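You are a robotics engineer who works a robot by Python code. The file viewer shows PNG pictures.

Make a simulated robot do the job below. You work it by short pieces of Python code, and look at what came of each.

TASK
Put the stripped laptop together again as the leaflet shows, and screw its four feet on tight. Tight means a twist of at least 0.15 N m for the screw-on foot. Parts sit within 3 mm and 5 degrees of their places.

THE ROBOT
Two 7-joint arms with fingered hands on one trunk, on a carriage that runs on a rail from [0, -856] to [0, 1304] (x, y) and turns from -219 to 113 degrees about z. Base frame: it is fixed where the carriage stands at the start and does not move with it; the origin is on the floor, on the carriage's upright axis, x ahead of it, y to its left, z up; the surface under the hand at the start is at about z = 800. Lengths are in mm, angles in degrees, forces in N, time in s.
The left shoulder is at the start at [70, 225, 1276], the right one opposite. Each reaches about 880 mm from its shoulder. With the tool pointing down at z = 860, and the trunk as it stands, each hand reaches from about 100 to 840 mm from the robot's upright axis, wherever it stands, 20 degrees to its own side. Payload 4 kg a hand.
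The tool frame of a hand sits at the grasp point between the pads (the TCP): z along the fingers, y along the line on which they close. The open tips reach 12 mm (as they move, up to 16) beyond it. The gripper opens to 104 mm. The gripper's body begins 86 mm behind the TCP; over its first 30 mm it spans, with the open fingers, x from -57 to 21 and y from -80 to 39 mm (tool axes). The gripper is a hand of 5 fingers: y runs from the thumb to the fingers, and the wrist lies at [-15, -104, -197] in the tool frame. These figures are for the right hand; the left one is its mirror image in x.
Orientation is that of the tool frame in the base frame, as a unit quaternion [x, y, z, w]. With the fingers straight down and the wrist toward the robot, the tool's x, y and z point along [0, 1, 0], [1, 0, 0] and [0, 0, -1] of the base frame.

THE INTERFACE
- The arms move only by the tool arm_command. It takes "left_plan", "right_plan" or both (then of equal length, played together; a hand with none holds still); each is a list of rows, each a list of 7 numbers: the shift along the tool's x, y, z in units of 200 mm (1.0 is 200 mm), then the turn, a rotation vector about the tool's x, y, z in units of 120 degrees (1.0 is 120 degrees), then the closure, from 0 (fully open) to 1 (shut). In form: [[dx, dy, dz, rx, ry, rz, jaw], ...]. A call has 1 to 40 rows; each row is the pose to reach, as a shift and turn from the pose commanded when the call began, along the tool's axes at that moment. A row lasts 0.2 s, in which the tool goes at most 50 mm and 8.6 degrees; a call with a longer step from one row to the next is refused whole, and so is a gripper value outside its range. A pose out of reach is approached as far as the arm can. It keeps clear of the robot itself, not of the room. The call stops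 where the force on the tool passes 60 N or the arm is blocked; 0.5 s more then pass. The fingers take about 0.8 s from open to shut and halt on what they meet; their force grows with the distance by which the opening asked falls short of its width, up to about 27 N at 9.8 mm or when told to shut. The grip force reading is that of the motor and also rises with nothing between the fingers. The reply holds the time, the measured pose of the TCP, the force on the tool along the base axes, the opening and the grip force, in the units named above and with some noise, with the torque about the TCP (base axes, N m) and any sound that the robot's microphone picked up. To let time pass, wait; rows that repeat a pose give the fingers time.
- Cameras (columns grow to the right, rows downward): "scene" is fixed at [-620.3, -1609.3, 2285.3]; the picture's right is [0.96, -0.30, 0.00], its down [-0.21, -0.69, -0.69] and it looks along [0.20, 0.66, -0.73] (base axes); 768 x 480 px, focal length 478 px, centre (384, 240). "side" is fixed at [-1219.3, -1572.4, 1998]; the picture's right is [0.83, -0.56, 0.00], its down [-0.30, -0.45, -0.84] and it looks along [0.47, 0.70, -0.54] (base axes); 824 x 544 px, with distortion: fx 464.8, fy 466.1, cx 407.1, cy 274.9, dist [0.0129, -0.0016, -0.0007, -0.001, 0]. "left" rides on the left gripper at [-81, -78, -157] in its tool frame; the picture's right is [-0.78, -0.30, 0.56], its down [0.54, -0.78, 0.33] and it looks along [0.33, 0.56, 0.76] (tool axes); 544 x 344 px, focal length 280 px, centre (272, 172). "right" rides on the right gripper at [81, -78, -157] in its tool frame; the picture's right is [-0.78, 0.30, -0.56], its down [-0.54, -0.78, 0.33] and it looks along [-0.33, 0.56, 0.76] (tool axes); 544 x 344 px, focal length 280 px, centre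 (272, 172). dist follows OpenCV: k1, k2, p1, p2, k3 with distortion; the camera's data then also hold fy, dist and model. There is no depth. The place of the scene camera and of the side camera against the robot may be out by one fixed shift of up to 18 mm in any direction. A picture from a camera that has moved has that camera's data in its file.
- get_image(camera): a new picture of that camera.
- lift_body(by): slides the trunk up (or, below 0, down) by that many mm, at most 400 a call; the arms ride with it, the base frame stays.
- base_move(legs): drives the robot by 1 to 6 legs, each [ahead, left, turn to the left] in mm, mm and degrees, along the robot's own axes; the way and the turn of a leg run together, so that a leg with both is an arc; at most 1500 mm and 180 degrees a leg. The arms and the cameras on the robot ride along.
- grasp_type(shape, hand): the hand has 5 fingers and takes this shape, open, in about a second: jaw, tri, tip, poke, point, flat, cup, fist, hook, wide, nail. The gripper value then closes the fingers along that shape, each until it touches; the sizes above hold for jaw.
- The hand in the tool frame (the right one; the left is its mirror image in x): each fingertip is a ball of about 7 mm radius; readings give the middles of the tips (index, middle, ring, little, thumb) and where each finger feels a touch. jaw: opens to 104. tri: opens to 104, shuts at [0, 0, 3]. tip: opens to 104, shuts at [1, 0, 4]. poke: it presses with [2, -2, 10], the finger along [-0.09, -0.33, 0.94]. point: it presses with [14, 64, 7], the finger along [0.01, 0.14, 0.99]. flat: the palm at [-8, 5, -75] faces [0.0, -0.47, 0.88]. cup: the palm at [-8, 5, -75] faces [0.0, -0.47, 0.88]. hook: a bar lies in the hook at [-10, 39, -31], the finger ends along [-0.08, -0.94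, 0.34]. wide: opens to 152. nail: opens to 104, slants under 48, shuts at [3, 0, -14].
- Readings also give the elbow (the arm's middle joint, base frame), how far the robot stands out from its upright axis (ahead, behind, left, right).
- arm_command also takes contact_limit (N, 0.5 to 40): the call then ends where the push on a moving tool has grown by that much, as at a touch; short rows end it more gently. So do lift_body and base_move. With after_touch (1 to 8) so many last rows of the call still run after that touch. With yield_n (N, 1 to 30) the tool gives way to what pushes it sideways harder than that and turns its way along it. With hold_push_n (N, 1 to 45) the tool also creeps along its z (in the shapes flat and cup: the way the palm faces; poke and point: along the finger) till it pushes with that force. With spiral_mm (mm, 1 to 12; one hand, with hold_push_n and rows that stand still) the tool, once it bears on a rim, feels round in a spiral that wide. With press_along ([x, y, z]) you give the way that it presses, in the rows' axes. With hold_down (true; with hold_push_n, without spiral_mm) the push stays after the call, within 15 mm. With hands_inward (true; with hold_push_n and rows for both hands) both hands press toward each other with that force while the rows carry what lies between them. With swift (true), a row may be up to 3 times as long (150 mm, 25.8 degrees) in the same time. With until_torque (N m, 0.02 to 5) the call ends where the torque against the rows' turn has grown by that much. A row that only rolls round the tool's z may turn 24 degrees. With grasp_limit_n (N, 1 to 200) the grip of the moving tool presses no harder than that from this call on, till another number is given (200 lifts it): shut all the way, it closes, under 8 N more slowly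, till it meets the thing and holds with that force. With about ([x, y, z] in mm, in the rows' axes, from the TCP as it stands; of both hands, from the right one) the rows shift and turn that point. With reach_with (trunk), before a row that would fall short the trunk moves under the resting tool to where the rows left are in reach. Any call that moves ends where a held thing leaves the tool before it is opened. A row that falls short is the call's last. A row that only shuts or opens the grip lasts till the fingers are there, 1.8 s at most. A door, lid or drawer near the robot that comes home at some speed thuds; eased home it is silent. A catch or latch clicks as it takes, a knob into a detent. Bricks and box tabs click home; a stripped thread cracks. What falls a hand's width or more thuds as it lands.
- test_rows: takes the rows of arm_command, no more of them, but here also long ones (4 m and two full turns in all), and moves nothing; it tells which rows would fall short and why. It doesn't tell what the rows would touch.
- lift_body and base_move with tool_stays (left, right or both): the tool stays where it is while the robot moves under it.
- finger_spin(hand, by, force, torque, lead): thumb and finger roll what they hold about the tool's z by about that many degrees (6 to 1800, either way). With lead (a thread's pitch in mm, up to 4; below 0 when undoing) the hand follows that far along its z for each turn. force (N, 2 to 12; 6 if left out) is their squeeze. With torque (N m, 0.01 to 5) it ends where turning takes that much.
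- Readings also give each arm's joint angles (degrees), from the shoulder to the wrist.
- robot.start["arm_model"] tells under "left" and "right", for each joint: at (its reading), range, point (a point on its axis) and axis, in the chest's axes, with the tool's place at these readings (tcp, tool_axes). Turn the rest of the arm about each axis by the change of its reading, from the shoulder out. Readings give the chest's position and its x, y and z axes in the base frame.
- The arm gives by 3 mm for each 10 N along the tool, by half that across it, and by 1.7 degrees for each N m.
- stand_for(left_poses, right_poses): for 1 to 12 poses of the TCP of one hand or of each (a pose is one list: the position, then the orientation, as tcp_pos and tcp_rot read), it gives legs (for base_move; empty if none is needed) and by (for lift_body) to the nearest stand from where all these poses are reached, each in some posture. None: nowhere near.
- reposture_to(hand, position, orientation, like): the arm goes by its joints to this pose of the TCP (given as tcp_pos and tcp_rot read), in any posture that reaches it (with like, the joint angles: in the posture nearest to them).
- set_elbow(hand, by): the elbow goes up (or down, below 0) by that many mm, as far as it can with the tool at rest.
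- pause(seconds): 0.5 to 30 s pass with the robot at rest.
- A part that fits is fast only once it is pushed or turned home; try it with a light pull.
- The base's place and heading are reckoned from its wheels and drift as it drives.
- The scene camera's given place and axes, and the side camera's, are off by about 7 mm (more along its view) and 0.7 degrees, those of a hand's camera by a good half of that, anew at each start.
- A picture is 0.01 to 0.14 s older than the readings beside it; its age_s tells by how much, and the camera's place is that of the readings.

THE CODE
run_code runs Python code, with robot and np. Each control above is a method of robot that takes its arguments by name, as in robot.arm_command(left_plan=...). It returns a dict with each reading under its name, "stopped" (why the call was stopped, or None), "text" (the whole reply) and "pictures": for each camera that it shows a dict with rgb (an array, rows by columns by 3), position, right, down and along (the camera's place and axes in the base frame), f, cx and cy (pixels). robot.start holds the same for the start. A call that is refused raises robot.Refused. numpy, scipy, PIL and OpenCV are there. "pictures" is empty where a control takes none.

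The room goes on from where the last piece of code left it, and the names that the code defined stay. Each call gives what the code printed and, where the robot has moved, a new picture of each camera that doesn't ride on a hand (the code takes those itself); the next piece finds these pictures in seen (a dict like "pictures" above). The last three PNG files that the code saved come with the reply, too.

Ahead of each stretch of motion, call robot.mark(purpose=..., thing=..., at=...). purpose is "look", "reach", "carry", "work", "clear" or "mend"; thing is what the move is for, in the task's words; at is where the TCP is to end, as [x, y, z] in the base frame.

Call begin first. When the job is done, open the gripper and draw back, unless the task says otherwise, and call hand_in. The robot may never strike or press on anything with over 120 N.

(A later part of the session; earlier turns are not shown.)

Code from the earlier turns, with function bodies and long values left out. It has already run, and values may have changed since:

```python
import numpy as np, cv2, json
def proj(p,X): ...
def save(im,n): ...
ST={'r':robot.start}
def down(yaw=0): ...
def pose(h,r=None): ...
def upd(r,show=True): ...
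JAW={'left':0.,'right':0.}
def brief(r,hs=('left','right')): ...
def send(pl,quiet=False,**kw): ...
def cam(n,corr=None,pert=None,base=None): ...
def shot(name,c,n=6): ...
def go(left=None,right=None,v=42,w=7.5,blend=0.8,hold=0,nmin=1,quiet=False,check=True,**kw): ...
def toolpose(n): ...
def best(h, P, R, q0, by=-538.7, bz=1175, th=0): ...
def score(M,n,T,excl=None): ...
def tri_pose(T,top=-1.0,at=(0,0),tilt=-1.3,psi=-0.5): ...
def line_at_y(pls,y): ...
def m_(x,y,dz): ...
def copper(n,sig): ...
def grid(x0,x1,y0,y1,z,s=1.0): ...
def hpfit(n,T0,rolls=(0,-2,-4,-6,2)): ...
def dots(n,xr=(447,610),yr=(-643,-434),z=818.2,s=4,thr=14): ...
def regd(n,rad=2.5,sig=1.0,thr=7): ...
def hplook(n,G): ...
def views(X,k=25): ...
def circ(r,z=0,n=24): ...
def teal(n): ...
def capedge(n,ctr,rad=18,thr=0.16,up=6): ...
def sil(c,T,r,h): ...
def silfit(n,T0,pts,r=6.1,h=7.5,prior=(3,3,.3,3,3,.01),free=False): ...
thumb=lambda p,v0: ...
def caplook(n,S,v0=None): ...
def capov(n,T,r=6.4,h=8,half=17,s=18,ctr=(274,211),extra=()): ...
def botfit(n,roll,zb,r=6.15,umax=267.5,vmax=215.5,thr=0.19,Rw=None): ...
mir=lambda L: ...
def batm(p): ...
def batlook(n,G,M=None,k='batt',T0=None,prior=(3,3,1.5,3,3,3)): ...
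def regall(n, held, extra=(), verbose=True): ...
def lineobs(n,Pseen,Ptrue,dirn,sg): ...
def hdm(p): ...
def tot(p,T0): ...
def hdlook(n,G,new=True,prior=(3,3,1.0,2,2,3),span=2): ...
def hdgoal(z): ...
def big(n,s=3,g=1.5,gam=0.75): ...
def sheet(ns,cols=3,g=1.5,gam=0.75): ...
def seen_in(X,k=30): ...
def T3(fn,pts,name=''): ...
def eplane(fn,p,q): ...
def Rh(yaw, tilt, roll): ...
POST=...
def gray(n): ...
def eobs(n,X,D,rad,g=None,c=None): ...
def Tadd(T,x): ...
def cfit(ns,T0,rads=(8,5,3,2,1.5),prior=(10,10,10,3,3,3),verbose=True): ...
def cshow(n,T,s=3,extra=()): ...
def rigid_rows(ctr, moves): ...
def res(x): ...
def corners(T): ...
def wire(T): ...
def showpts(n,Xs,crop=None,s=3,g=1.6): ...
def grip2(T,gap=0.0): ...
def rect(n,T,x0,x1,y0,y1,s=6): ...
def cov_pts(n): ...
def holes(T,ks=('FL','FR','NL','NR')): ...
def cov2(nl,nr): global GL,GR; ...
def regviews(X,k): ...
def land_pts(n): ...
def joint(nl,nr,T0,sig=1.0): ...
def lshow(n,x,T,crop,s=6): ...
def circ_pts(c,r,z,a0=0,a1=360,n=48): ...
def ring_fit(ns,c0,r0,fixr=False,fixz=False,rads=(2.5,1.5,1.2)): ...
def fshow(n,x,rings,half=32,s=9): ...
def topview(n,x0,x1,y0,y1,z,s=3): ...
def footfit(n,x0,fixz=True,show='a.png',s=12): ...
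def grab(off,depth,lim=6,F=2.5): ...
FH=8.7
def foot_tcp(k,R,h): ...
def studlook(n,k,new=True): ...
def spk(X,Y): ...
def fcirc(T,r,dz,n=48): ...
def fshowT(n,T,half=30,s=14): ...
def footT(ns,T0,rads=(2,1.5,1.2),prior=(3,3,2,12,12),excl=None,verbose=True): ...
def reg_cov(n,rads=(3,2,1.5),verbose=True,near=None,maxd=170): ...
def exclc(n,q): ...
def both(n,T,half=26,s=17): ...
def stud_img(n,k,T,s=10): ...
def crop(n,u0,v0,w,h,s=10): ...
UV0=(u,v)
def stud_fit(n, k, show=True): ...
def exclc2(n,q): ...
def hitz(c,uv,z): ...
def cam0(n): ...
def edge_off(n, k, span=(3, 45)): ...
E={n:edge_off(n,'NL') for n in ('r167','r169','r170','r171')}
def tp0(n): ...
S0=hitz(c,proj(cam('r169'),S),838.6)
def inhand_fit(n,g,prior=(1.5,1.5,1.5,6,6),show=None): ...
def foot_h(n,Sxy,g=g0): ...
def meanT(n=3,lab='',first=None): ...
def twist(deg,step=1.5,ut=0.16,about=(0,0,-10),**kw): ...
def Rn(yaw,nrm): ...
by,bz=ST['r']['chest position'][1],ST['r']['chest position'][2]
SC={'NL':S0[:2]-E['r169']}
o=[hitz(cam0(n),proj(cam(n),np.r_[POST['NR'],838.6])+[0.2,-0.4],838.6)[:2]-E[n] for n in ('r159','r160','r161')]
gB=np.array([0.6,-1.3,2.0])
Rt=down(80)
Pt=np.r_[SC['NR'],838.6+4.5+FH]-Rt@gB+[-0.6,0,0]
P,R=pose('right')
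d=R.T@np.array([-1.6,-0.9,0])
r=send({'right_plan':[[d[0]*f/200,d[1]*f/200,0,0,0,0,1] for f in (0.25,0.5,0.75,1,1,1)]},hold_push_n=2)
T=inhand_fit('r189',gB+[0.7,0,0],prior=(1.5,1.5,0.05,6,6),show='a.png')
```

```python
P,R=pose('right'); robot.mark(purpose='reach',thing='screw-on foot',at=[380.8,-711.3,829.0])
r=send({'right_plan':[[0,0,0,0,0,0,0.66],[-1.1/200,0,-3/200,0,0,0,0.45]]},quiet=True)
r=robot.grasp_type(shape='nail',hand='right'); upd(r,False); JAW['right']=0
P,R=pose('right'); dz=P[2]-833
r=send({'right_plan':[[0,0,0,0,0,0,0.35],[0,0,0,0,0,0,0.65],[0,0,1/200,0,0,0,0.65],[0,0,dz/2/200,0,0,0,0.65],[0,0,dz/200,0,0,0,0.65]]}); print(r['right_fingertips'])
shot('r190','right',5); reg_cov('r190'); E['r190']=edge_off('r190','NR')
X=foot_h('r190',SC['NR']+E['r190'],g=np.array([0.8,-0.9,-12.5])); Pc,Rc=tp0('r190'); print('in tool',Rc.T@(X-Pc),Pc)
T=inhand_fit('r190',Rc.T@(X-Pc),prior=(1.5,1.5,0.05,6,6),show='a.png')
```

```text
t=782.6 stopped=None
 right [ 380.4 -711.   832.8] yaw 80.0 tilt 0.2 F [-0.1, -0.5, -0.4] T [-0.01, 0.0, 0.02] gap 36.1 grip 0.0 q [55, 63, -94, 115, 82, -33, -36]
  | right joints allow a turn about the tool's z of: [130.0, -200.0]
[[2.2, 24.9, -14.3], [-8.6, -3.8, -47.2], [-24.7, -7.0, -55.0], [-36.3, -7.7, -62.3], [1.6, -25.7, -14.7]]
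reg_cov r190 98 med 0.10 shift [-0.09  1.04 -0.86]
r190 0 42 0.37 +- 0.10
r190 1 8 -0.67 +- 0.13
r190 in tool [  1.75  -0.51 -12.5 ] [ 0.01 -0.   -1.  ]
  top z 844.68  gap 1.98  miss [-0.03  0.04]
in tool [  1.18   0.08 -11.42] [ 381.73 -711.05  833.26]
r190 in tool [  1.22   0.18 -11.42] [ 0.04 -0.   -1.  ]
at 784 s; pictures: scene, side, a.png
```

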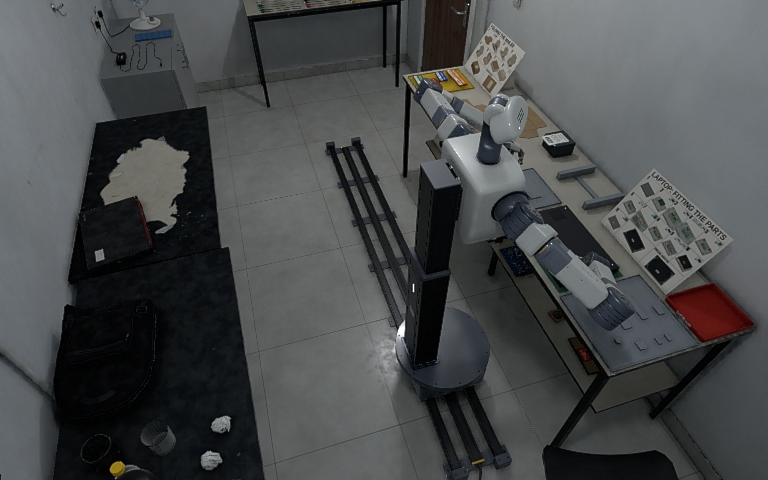

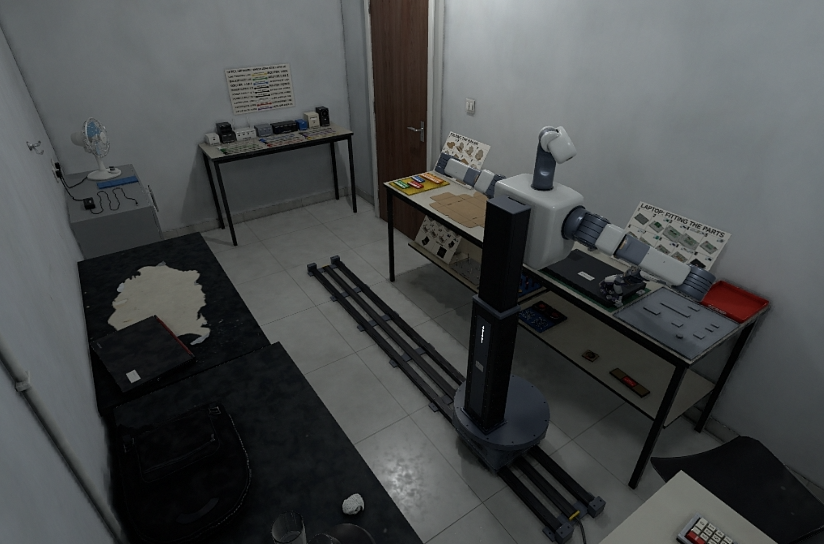

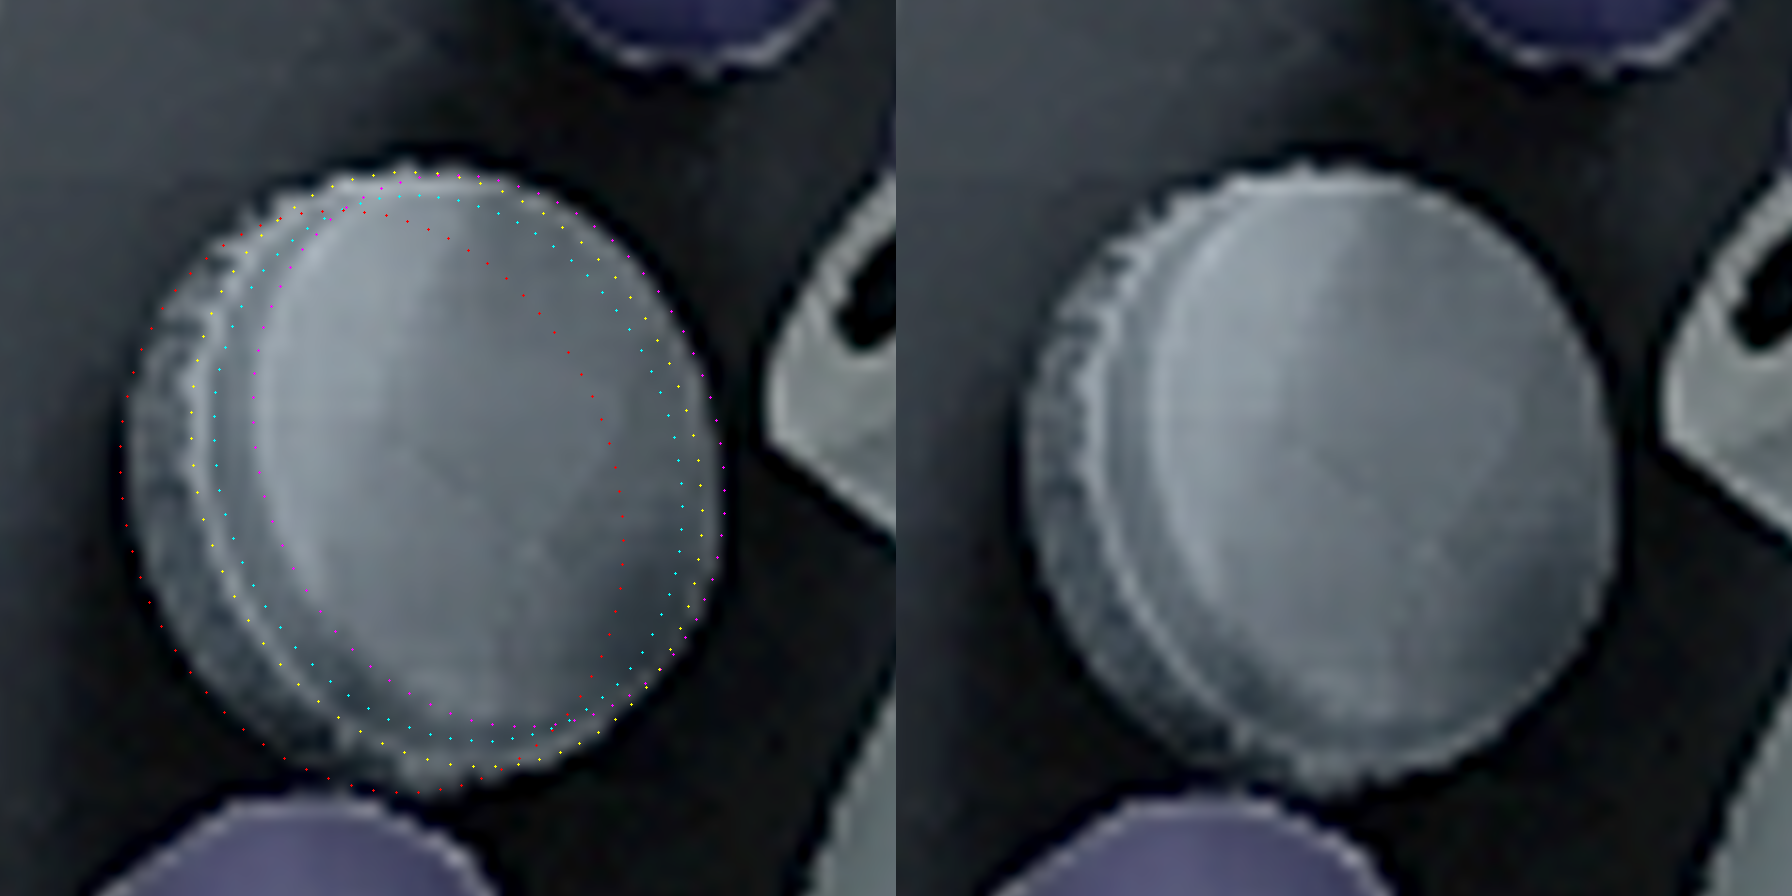

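```python
P,R=pose('right'); robot.mark(purpose='work',thing='screw-on foot',at=[380.0,-710.4,827.8])
r=send({'right_plan':[[0.4/200,0.5/200,(P[2]-829.2)/200,0,0,0,0.72]]})
r=robot.finger_spin(hand='right',by=1000,force=7,lead=0.4); upd(r,False); brief(r,['right']); print(r['right_fingertips'])
r=robot.pause(seconds=0.5); upd(r,False)
shot('r191','right',5); reg_cov('r191'); E['r191']=edge_off('r191','NR')
X=foot_h('r191',SC['NR']+E['r191'],g=np.array([0.8,-0.9,-15.5])); Pc,Rc=tp0('r191'); print('in tool',Rc.T@(X-Pc),Pc)
T=inhand_fit('r191',Rc.T@(X-Pc),prior=(1.5,1.5,0.05,6,6),show='a.png')
```

```text
t=784.7 stopped=None
 right [ 381.2 -710.8  830.3] yaw 80.0 tilt 0.2 F [-1.0, 0.3, 0.5] T [-0.01, -0.02, 0.0] gap 32.5 grip 0.7 q [55, 63, -94, 114, 82, -33, -37]
  | right joints allow a turn about the tool's z of: [130.0, -200.0]
t=842.5 stopped=None
 right [ 380.4 -711.   828.8] yaw 80.0 tilt 0.2 F [0.5, -0.2, 0.1] T [-0.03, 0.0, 0.05] gap 26.9 grip 0.0 q [55, 62, -94, 114, 82, -33, -37]
  | left_mean force: [-0.09, 0.04, -0.04]
  | right_mean force: [0.23, -0.29, 1.53]
  | fingers rolled: 997.0
  | strokes: 28
[[7.5, 21.0, -14.0], [-7.6, -3.1, -49.1], [-25.4, -6.2, -56.8], [-35.9, -6.9, -64.8], [-0.9, -19.9, -14.6]]
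reg_cov r191 98 med 0.11 shift [ 0.42  0.63 -1.2 ]
r191 0 42 0.09 +- 0.11
r191 1 7 -0.15 +- 0.24
r191 in tool [  2.38  -1.73 -15.5 ] [ 0.  0. -1.]
  top z 842.13  gap -0.57  miss [-0.  0.]
in tool [  0.9   -0.17 -12.72] [ 381.24 -710.26  829.41]
r191 in tool [  1.02   0.03 -12.72] [ 0.05  0.01 -1.  ]
at 844 s; pictures: scene, side, a.png
```

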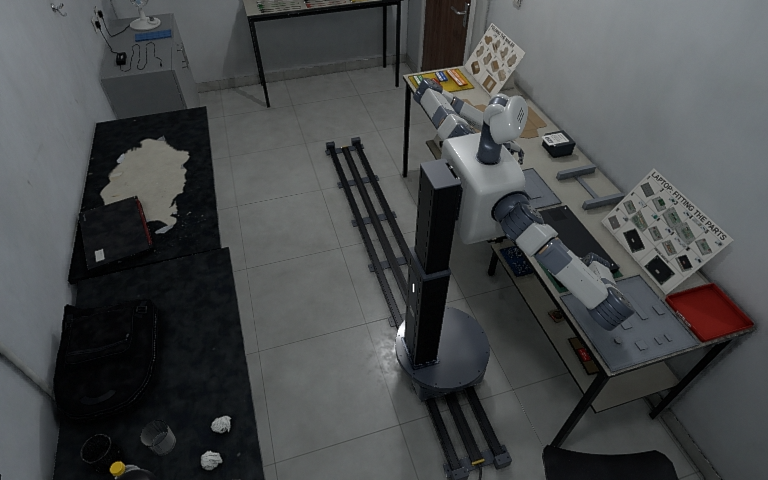

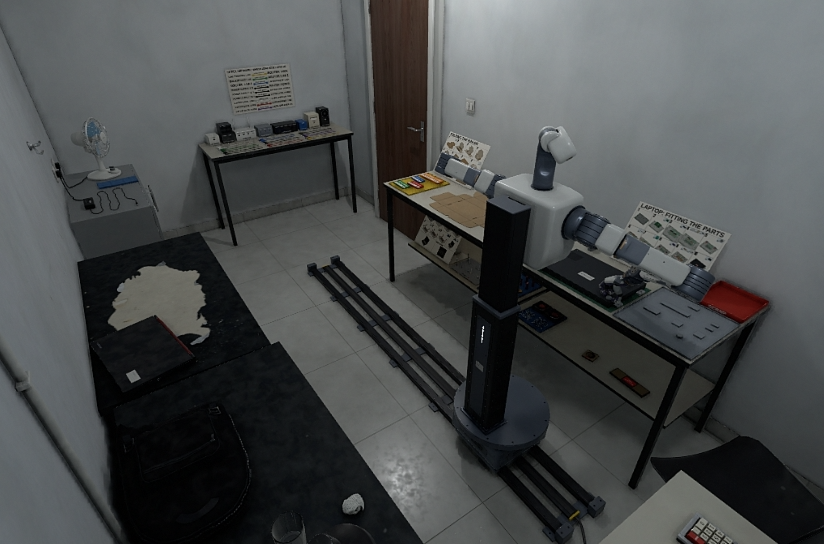

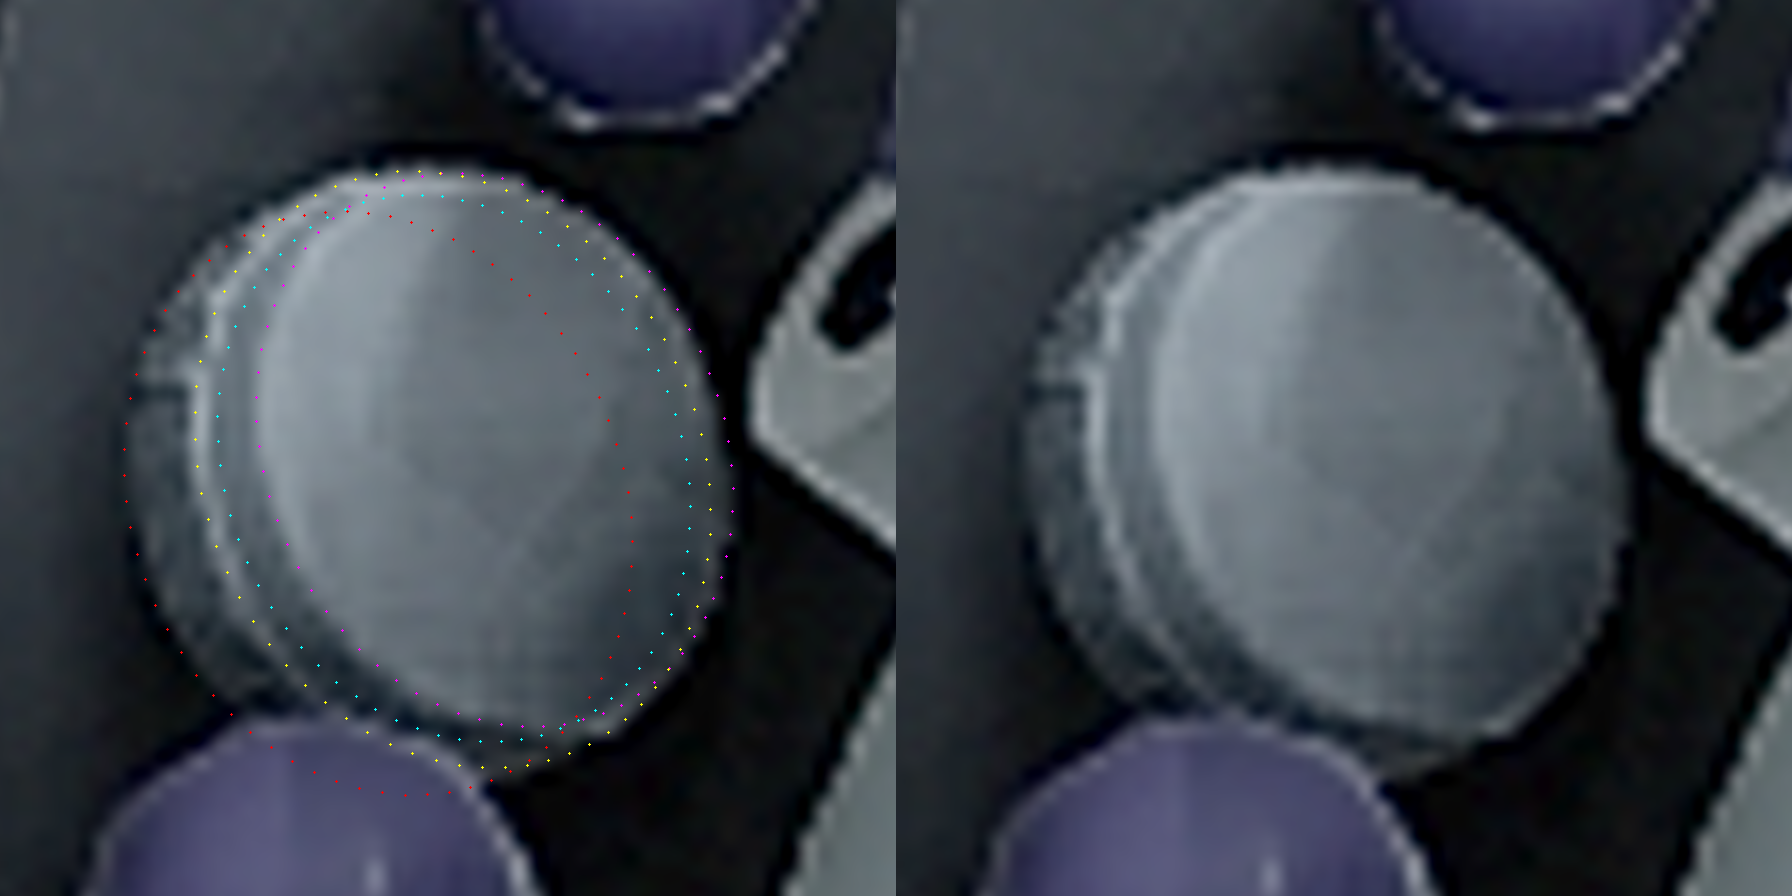

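```python
r=robot.finger_spin(hand='right',by=240,force=7,lead=1.0); upd(r,False); brief(r,['right']); print(r['right_fingertips'])
r=robot.pause(seconds=0.5); upd(r,False)
shot('r192','right',5); reg_cov('r192'); E['r192']=edge_off('r192','NR')
X=foot_h('r192',SC['NR']+E['r192'],g=np.array([0.8,-0.9,-13.5])); Pc,Rc=tp0('r192'); print('in tool',Rc.T@(X-Pc),Pc)
T=inhand_fit('r192',Rc.T@(X-Pc),prior=(1.5,1.5,0.05,6,6),show='a.png')
```

```text
t=863.2 stopped=it turns too hard, or the strokes slip, at about 0.19 N m
 right [ 379.8 -710.1  830.5] yaw 80.0 tilt 0.2 F [0.6, 0.7, -0.3] T [0.02, 0.0, 0.02] gap 25.4 grip 0.0 q [55, 62, -94, 114, 82, -33, -36]
  | left_mean force: [-0.13, -0.02, 0.15]
  | right_mean force: [0.23, 0.18, 1.11]
  | fingers rolled: 221.0
  | strokes: 7
  | stopped: it turns too hard, or the strokes slip, at about 0.19 N m
[[4.0, 19.9, -13.2], [-7.8, -3.2, -48.5], [-25.0, -6.7, -56.7], [-36.8, -7.8, -63.0], [0.9, -20.1, -14.7]]
reg_cov r192 98 med 0.12 shift [-0.08  0.55 -0.17]
r192 0 42 0.09 +- 0.10
r192 1 7 -0.30 +- 0.19
r192 in tool [  1.97  -1.28 -13.5 ] [ 0.01  0.   -1.  ]
  top z 841.68  gap -1.02  miss [-0.07  0.1 ]
in tool [  1.18  -0.46 -12.02] [ 381.49 -710.08  829.66]
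r192 in tool [  1.24  -0.34 -12.01] [ 0.03  0.   -1.  ]
at 865 s; pictures: scene, side, a.png
```

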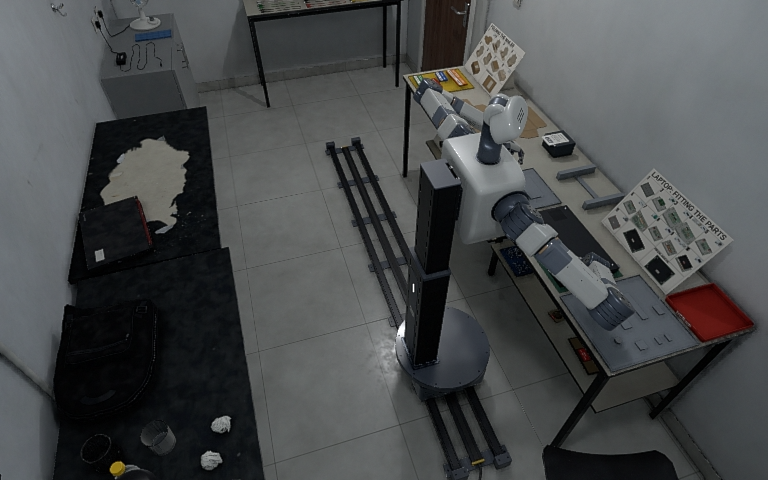

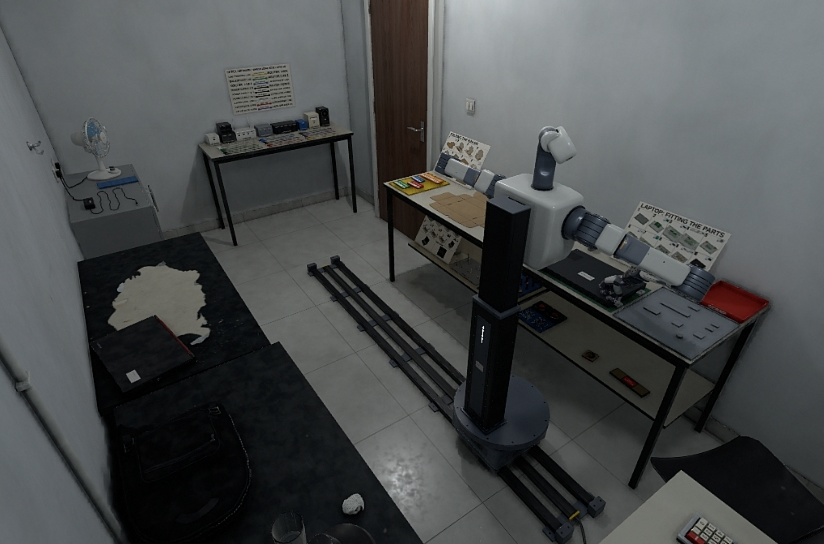

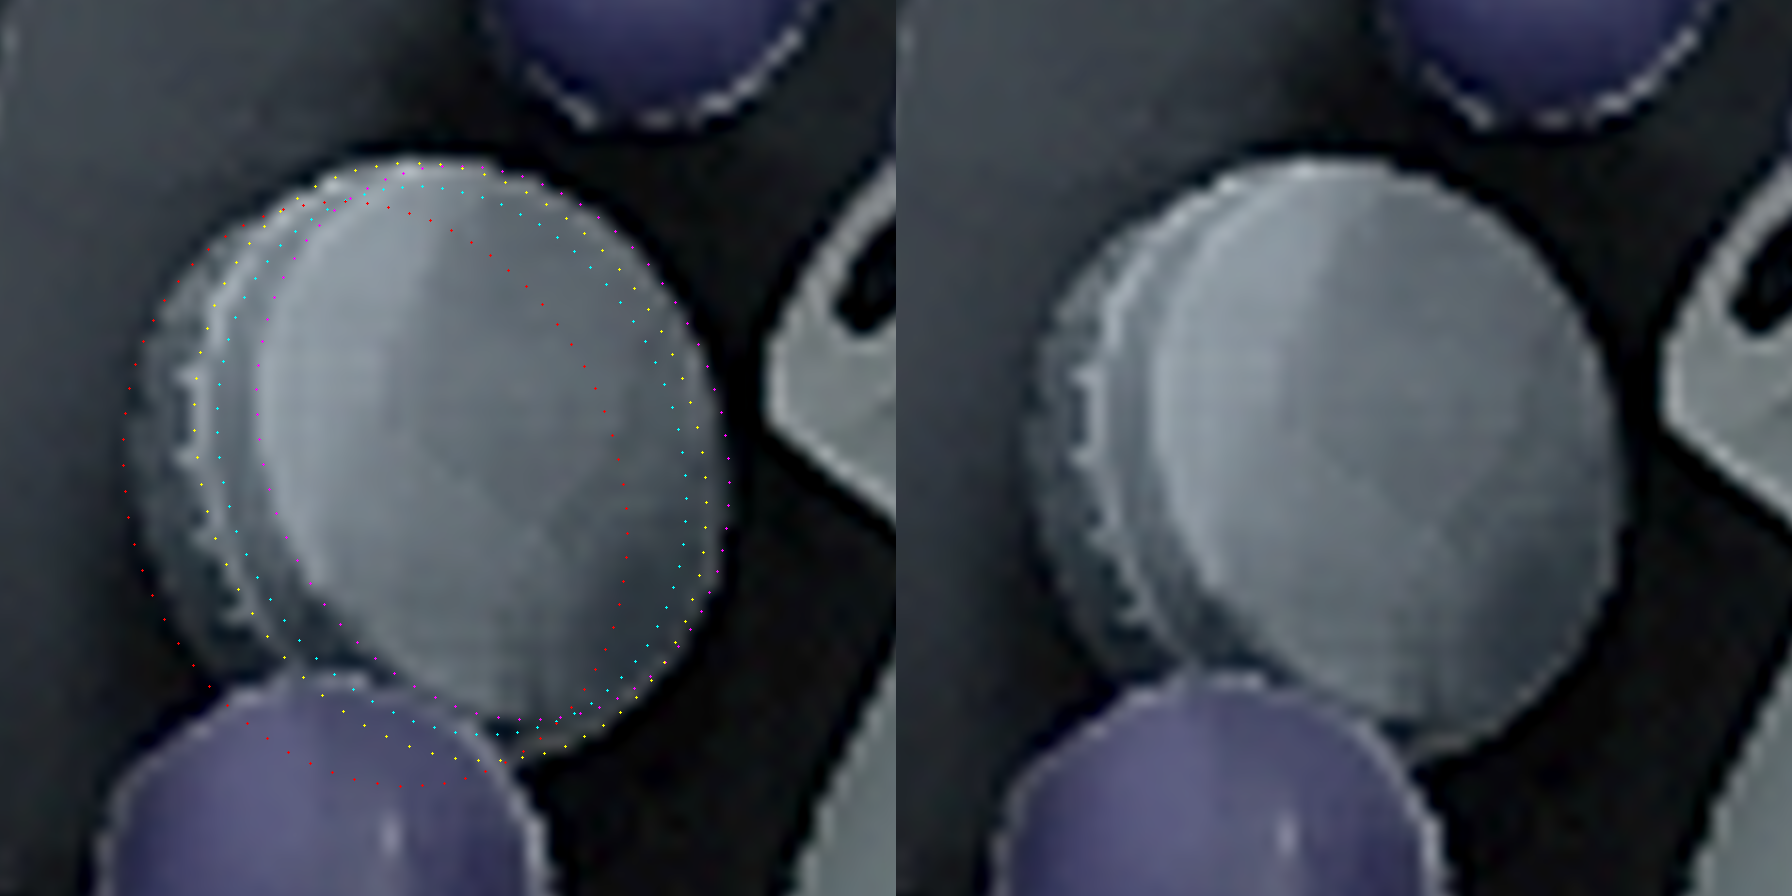

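```python
r=send({'right_plan':[[0.6/200,0,2.3/200,0,0,0,0.72],[0.6/200,0,2.3/200,0,0,0,1.0]]},grasp_limit_n=16)
T0z=r['right_torque'][2]
if r['right_finger_gap']>12:
    r=twist(24,step=1.5,ut=0.17,about=(0.3,-0.6,-10)); print([r['right_fingertips'][i] for i in (0,4)])
    F,Tq=meanT(2,'twisted',r)
shot('r193','right',2); save(np.hstack([crop(n,UV0[0]-35,UV0[1]-40,70,80,12) for n in ('r192','r193')]),'a.png')
```

```text
t=868.2 stopped=None
 right [ 379.6 -709.8  828.2] yaw 80.0 tilt 0.2 F [0.5, -0.2, 0.6] T [0.02, 0.01, 0.03] gap 17.8 grip 10.5 q [55, 62, -94, 114, 82, -33, -36]
  | right_touch: [[-0.8, 10.8, -9.2], -, -, -, [1.5, -11.7, -10.6]]
  | right joints allow a turn about the tool's z of: [130.0, -200.0]
t=871.5 stopped=stopped in row 8 (right hand): the torque grew by the amount asked; the commanded pose is now the measured one
 right [ 378.  -711.1  828.1] yaw 70.8 tilt 0.1 F [0.1, -0.1, 0.8] T [-0.04, 0.0, 0.13] gap 17.1 grip 16.0 q [52, 64, -92, 117, 68, -31, -18]
  | right_touch: [[-0.5, 10.5, -8.1], -, -, -, [-0.1, -11.6, -8.5]]
  | right joints allow a turn about the tool's z of: [120.0, -210.0]
  | stopped in row 8 (right hand): the torque grew by the amount asked; the commanded pose is now the measured one
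[[2.9, 16.4, -13.5], [-0.3, -17.1, -15.6]]
twisted F [-1.56  0.21  0.1 ] T [-0.04  0.03  0.19] Tz [0.13 0.2  0.23] tcp [378.2, -711.0, 828.2] yaw 70.9 grip 15.7 [[-2.1, 11.5, -8.2], None, None, None, [0.1, -11.8, -7.5]] [[2.9, 16.4, -13.5], [1.5, -16.6, -14.7]]
at 873 s; pictures: scene, side, a.png
```

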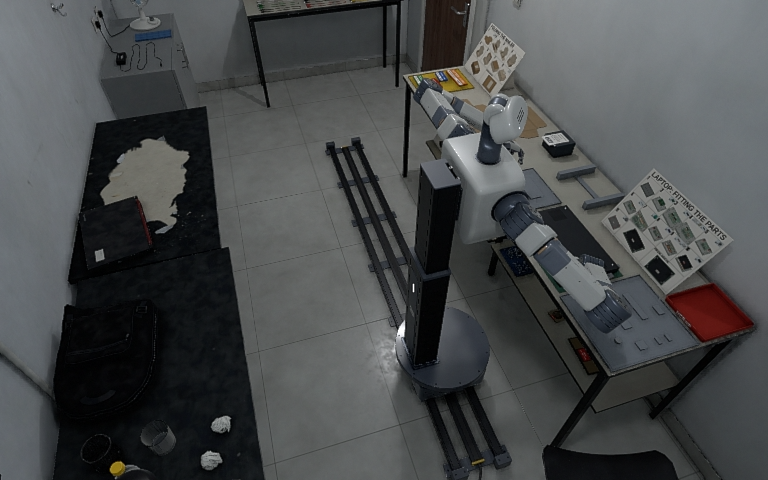

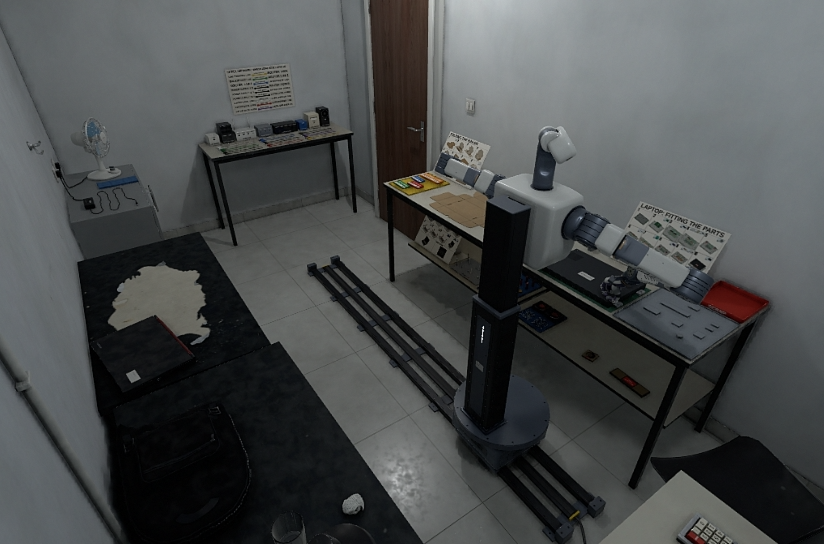

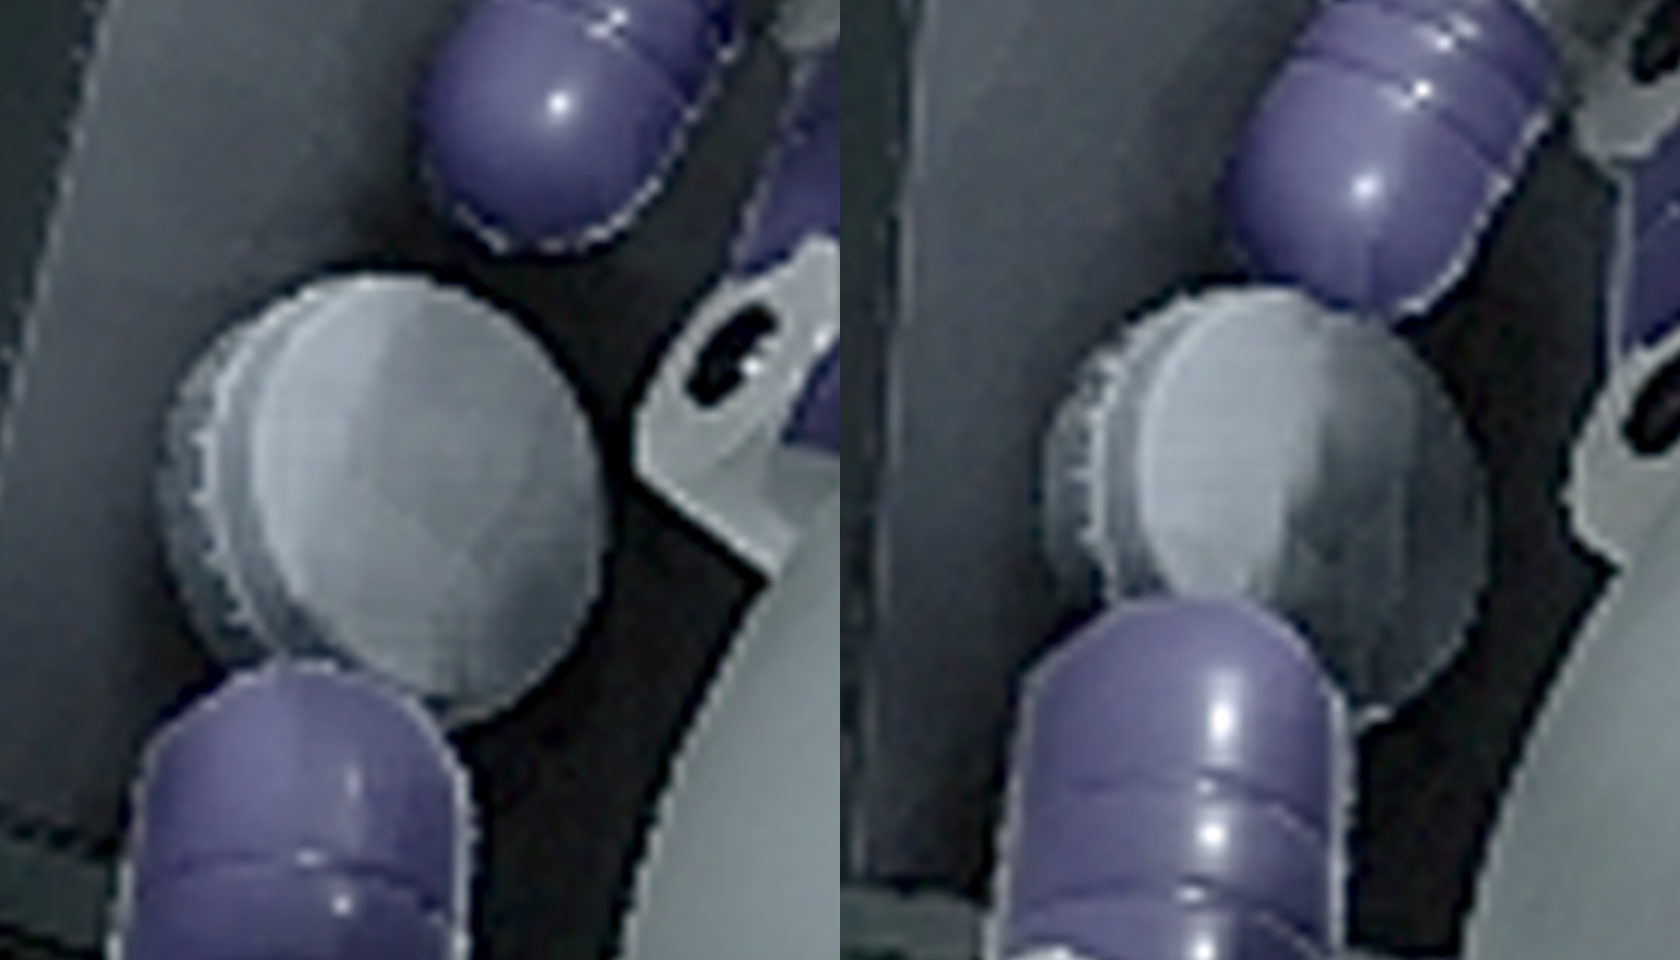

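```python
F,Tq=meanT(3,'hold')
if Tq[2]<0.21:
    r=twist(4.5,step=1.5,ut=0.09,about=(0,-0.6,-10)); F,Tq=meanT(3,'twisted')
q0=np.array(ST['r']['right_joint angles'])
for yaw in (0,15,30,45,60,75):
    print('D',yaw,best('right',np.array([427.5,-1000.7,800.]),down(yaw),q0,by,bz),' FR',best('right',np.array([599.8,-710.5,828.]),down(yaw),q0,by,bz))
for yaw in (30,45,60,75,90):
    print('A',yaw,best('right',np.array([635,-705,797.]),down(yaw),q0,by,bz),' FL',best('right',np.array([599.8,-366.,828.]),down(yaw),q0,by,bz))
```

```text
hold F [-2.19  0.99  0.17] T [-0.04 -0.01  0.22] Tz [0.21 0.22 0.22] tcp [378.3, -711.0, 828.2] yaw 70.9 grip 16.1 [[-0.2, 11.0, -8.2], None, None, None, [0.2, -11.9, -8.5]] [[2.9, 16.4, -13.5], [2.4, -17.4, -15.2]]
D 0 (42, 0.0, [28, 83, -73, 102, 22, -20, 67])  FR (53, 0.0, [47, 38, -70, 91, 25, -60, 60])
D 15 (47, 0.0, [39, 83, -85, 97, 60, -9, 19])  FR (54, 0.0, [48, 40, -72, 90, 34, -50, 43])
D 30 (44, 0.0, [31, 82, -73, 91, 120, -16, -54])  FR (58, 0.0, [53, 42, -78, 86, 51, -40, 22])
D 45 (38, 0.0, [19, 78, -56, 85, 126, -32, -75])  FR (63, 0.0, [59, 43, -84, 81, 74, -35, -7])
D 60 (38, 0.0, [22, 74, -53, 79, 126, -46, -88])  FR (63, 0.0, [58, 40, -80, 75, 92, -41, -38])
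D 75 (40, 0.0, [28, 71, -57, 72, 124, -59, -99])  FR (59, 0.0, [56, 36, -74, 66, 100, -52, -61])
A 30 (59, 0.0, [55, 36, -80, 73, 56, -35, 15])  FL (16, 0.0, [61, -7, -89, 53, 37, -48, 46])
A 45 (58, 0.0, [58, 35, -83, 67, 81, -33, -18])  FL (17, 0.0, [62, -6, -89, 51, 52, -41, 23])
A 60 (55, 0.0, [55, 32, -75, 59, 95, -43, -49])  FL (16, 0.0, [63, -7, -89, 46, 73, -38, -8])
A 75 (46, 0.0, [56, 26, -70, 48, 102, -55, -71])  FL (13, 0.0, [64, -10, -89, 35, 95, -42, -41])
A 90 (32, 0.0, [59, 19, -68, 34, 104, -67, -92])  FL (0, 2.5, [66, -23, -92, 7, 119, -54, -77])
at 877 s; pictures: scene, side
```

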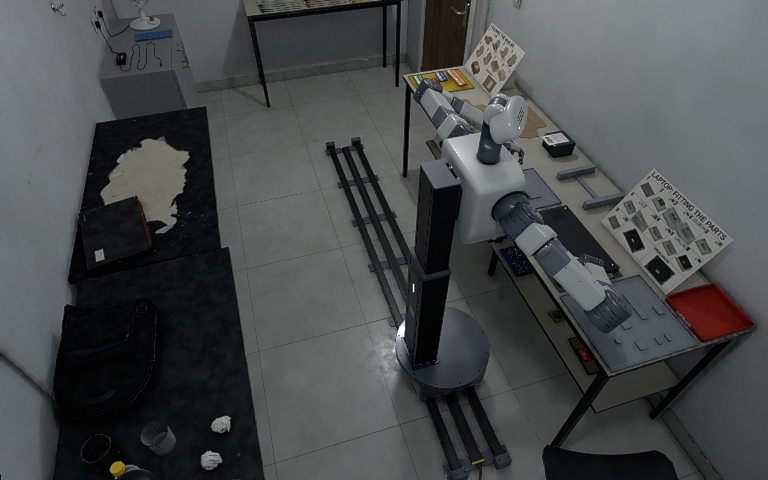

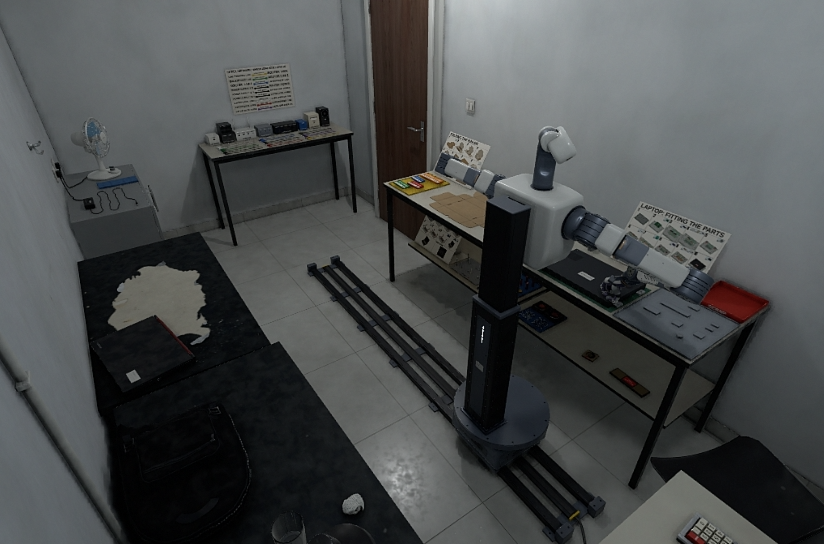

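```python
P,R=pose('right'); RD_=down(55); FD=np.array([427.5,-1000.7,814.8]); PD=FD-RD_@np.array([1.0,-0.9,-15.4])
robot.mark(purpose='clear',thing='screw-on foot',at=(P+[0,0,20]).round(1).tolist())
r=send({'right_plan':[[0,0,-0.5/200,0,0,0,0.65]]},quiet=True)
robot.mark(purpose='reach',thing='screw-on foot',at=PD.round(1).tolist())
P,R=pose('right')
r=go(right=[(P+[0,0,20],R,0.65,14),(np.array([400,-850,850.]),down(62),0.65,42),(PD+[-3,12,32],RD_,0.65,36),(PD+[0,0,16],RD_,0.65,14)])
shot('r194','right',6); Pc,Rc=toolpose('r194'); print(Pc)
TD=footT(['r194'],(np.eye(3),FD),rads=(4,3,2,1.5,1.2),prior=(3,3,0.1,1,1)); print('in tool',Rc.T@(TD[1]-Pc),Rc.T@TD[0][:,2])
save(fshowT('r194',TD,half=55,s=10),'a.png'); save(big('r194',3),'b.png')
```

```text
t=882.1 stopped=None
 right [  430.7 -1000.4   815.6] yaw 55.4 tilt 0.1 F [0.1, -0.2, 0.2] T [0.0, -0.02, 0.03] gap 36.4 grip 0.0 q [42, 80, -80, 83, 135, -38, -87]
  | right joints allow a turn about the tool's z of: [20.0, -130.0]
[ 429.99 -999.87  816.51]
foot [  426.84 -1001.08   814.77] normal [-0.02  0.01  1.  ] tilt 1.0 med 0.19 cost 19.3 86
in tool [ 1.9  -2.78  1.76] [ 0.02 -0.01 -1.  ]
at 883 s; pictures: scene, side, a.png, b.png
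```

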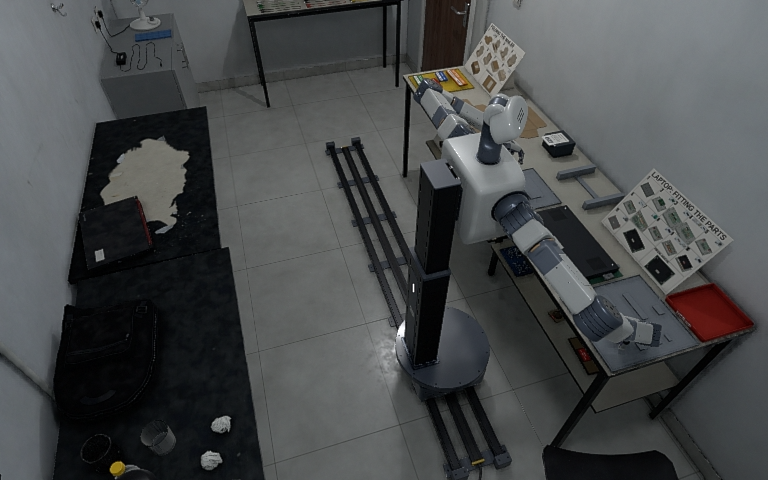

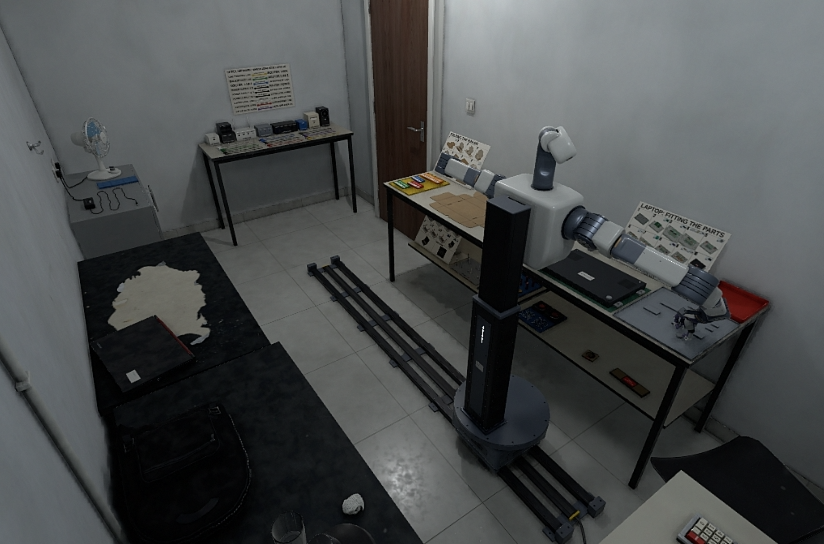

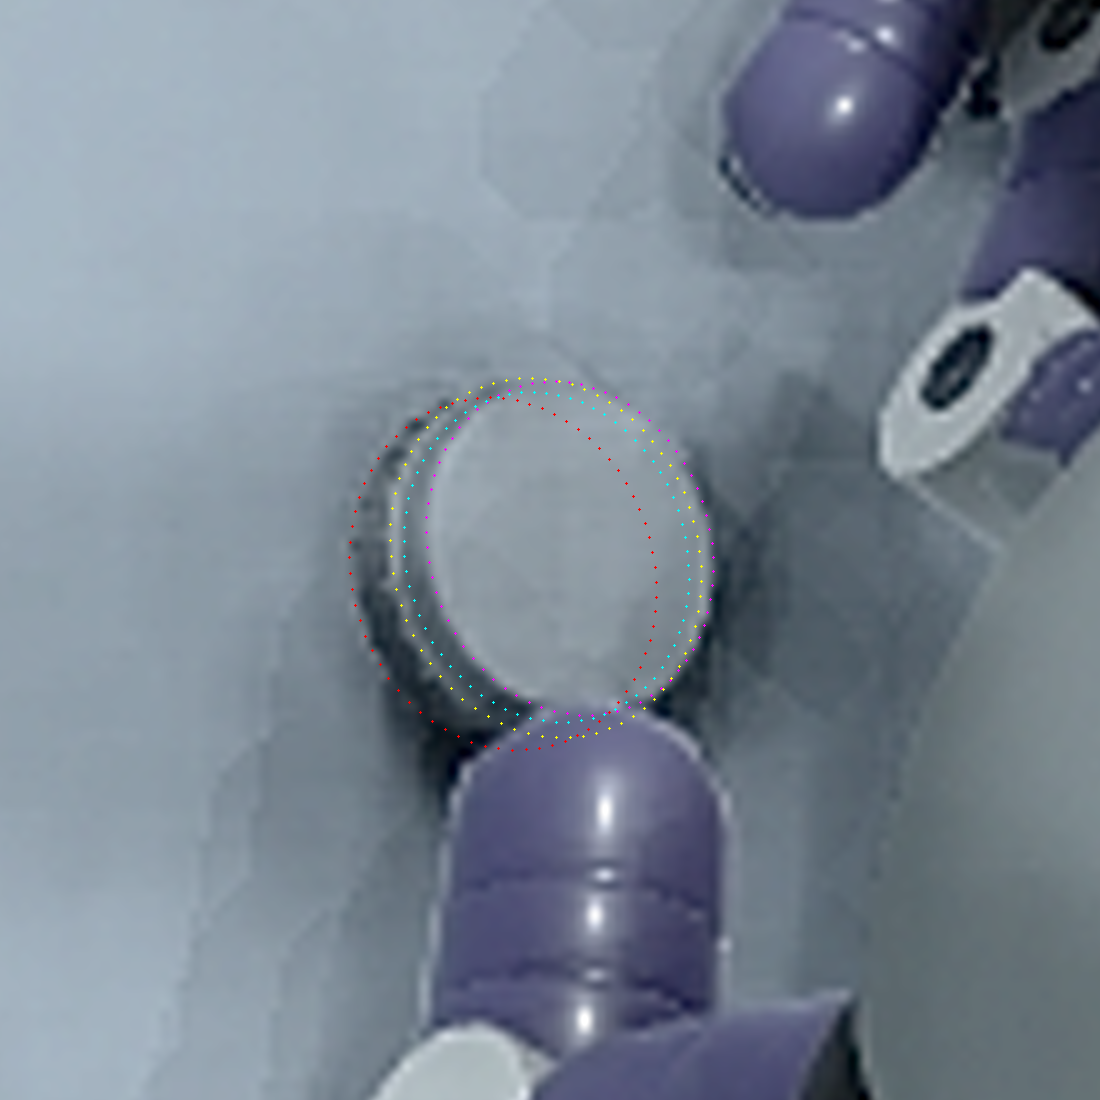

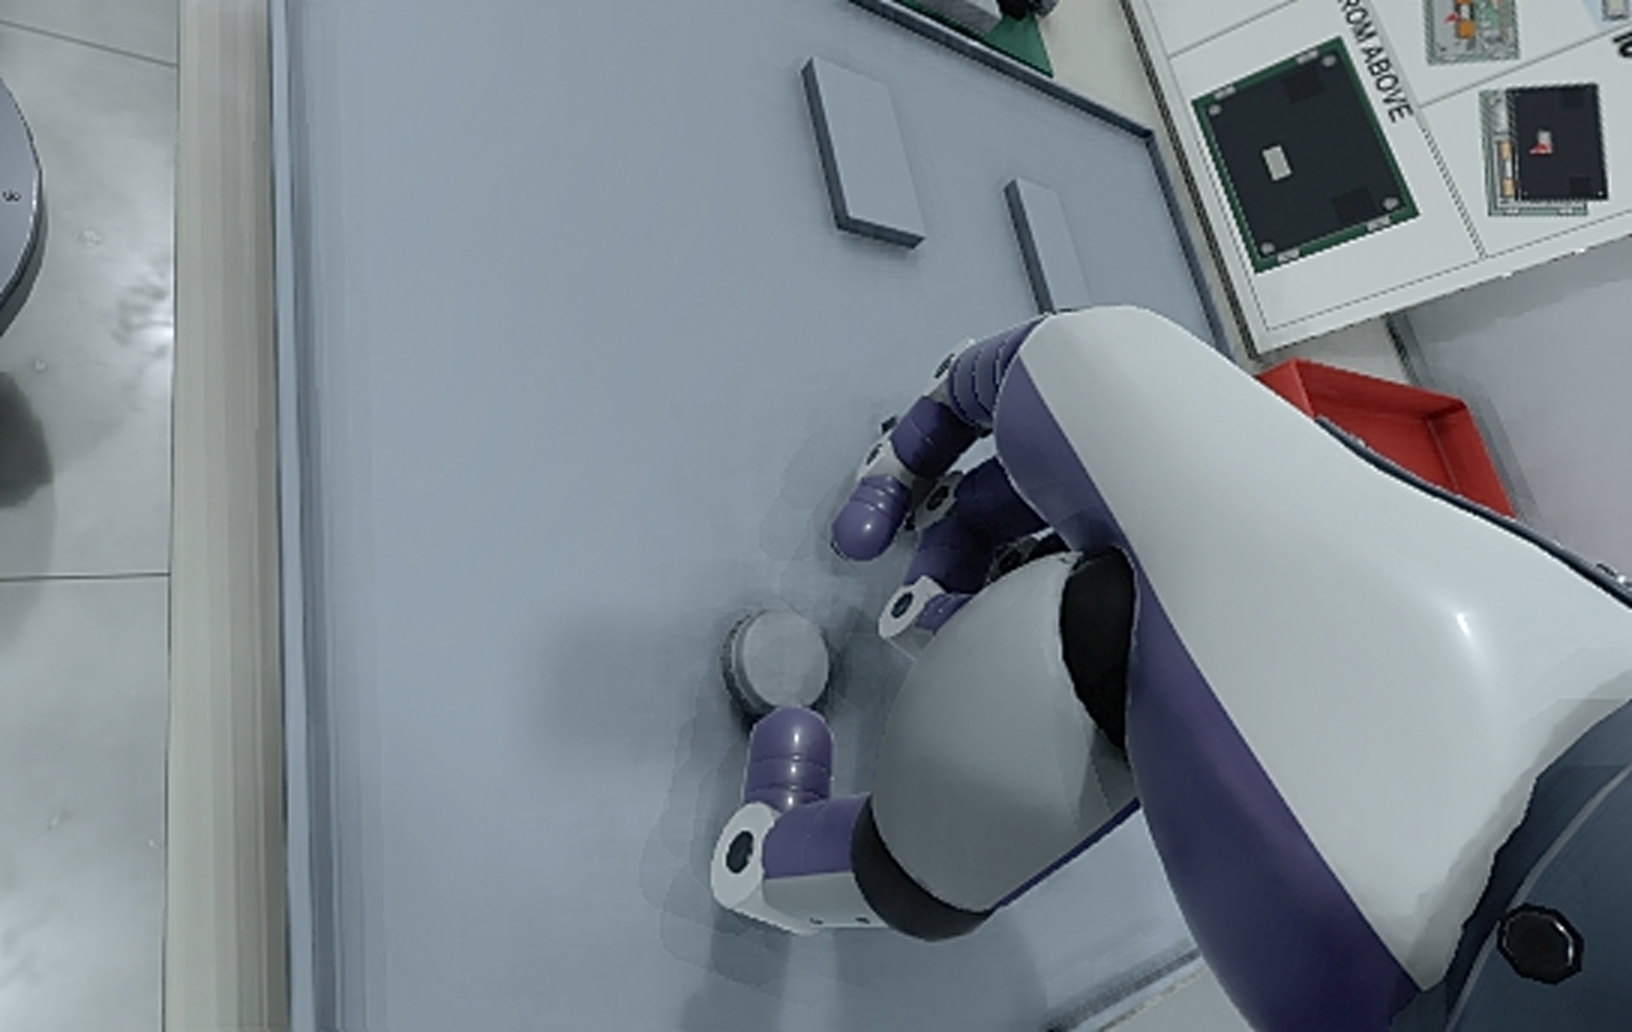

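```python
c=cam('r194'); Pc,Rc=toolpose('r194')
for uv in ((277.5,182),(280,185),(295,141),(297,139.5)):
    for z in (805,812):
        X=hitz(c,np.array(uv,float),z); print(uv,z,X.round(1),(Rc.T@(X-Pc)).round(1))
save(crop('r194',255,120,80,80,12),'a.png')
s=cam('sc160'); save(big('sc160',8)[290*8:370*8,580*8:700*8],'b.png')
for uv in ((625.5,325),(618,341)): print(hitz(s,np.array(uv,float),812))
```

```text
(277.5, 182) 805 [ 453.5 -973.2  805. ] [-4.1 35.4 11.4]
(277.5, 182) 812 [ 447.9 -975.2  812. ] [-0.7 30.5  4.4]
(280, 185) 805 [ 455.3 -975.6  805. ] [-7.  34.4 11.4]
(280, 185) 812 [ 449.7 -977.6  812. ] [-3.5 29.6  4.4]
(295, 141) 805 [ 481.1 -937.   805. ] [-6.2 80.9 11.2]
(295, 141) 812 [ 474.4 -940.5  812. ] [-2.7 74.1  4.2]
(297, 139.5) 805 [ 483.8 -935.3  805. ] [-7.5 83.7 11.2]
(297, 139.5) 812 [ 477. -939.  812.] [-4.  76.8  4.2]
[ 504.7  -940.53  812.  ]
[ 437.5 -989.6  812. ]
at 883 s; pictures: a.png, b.png
```

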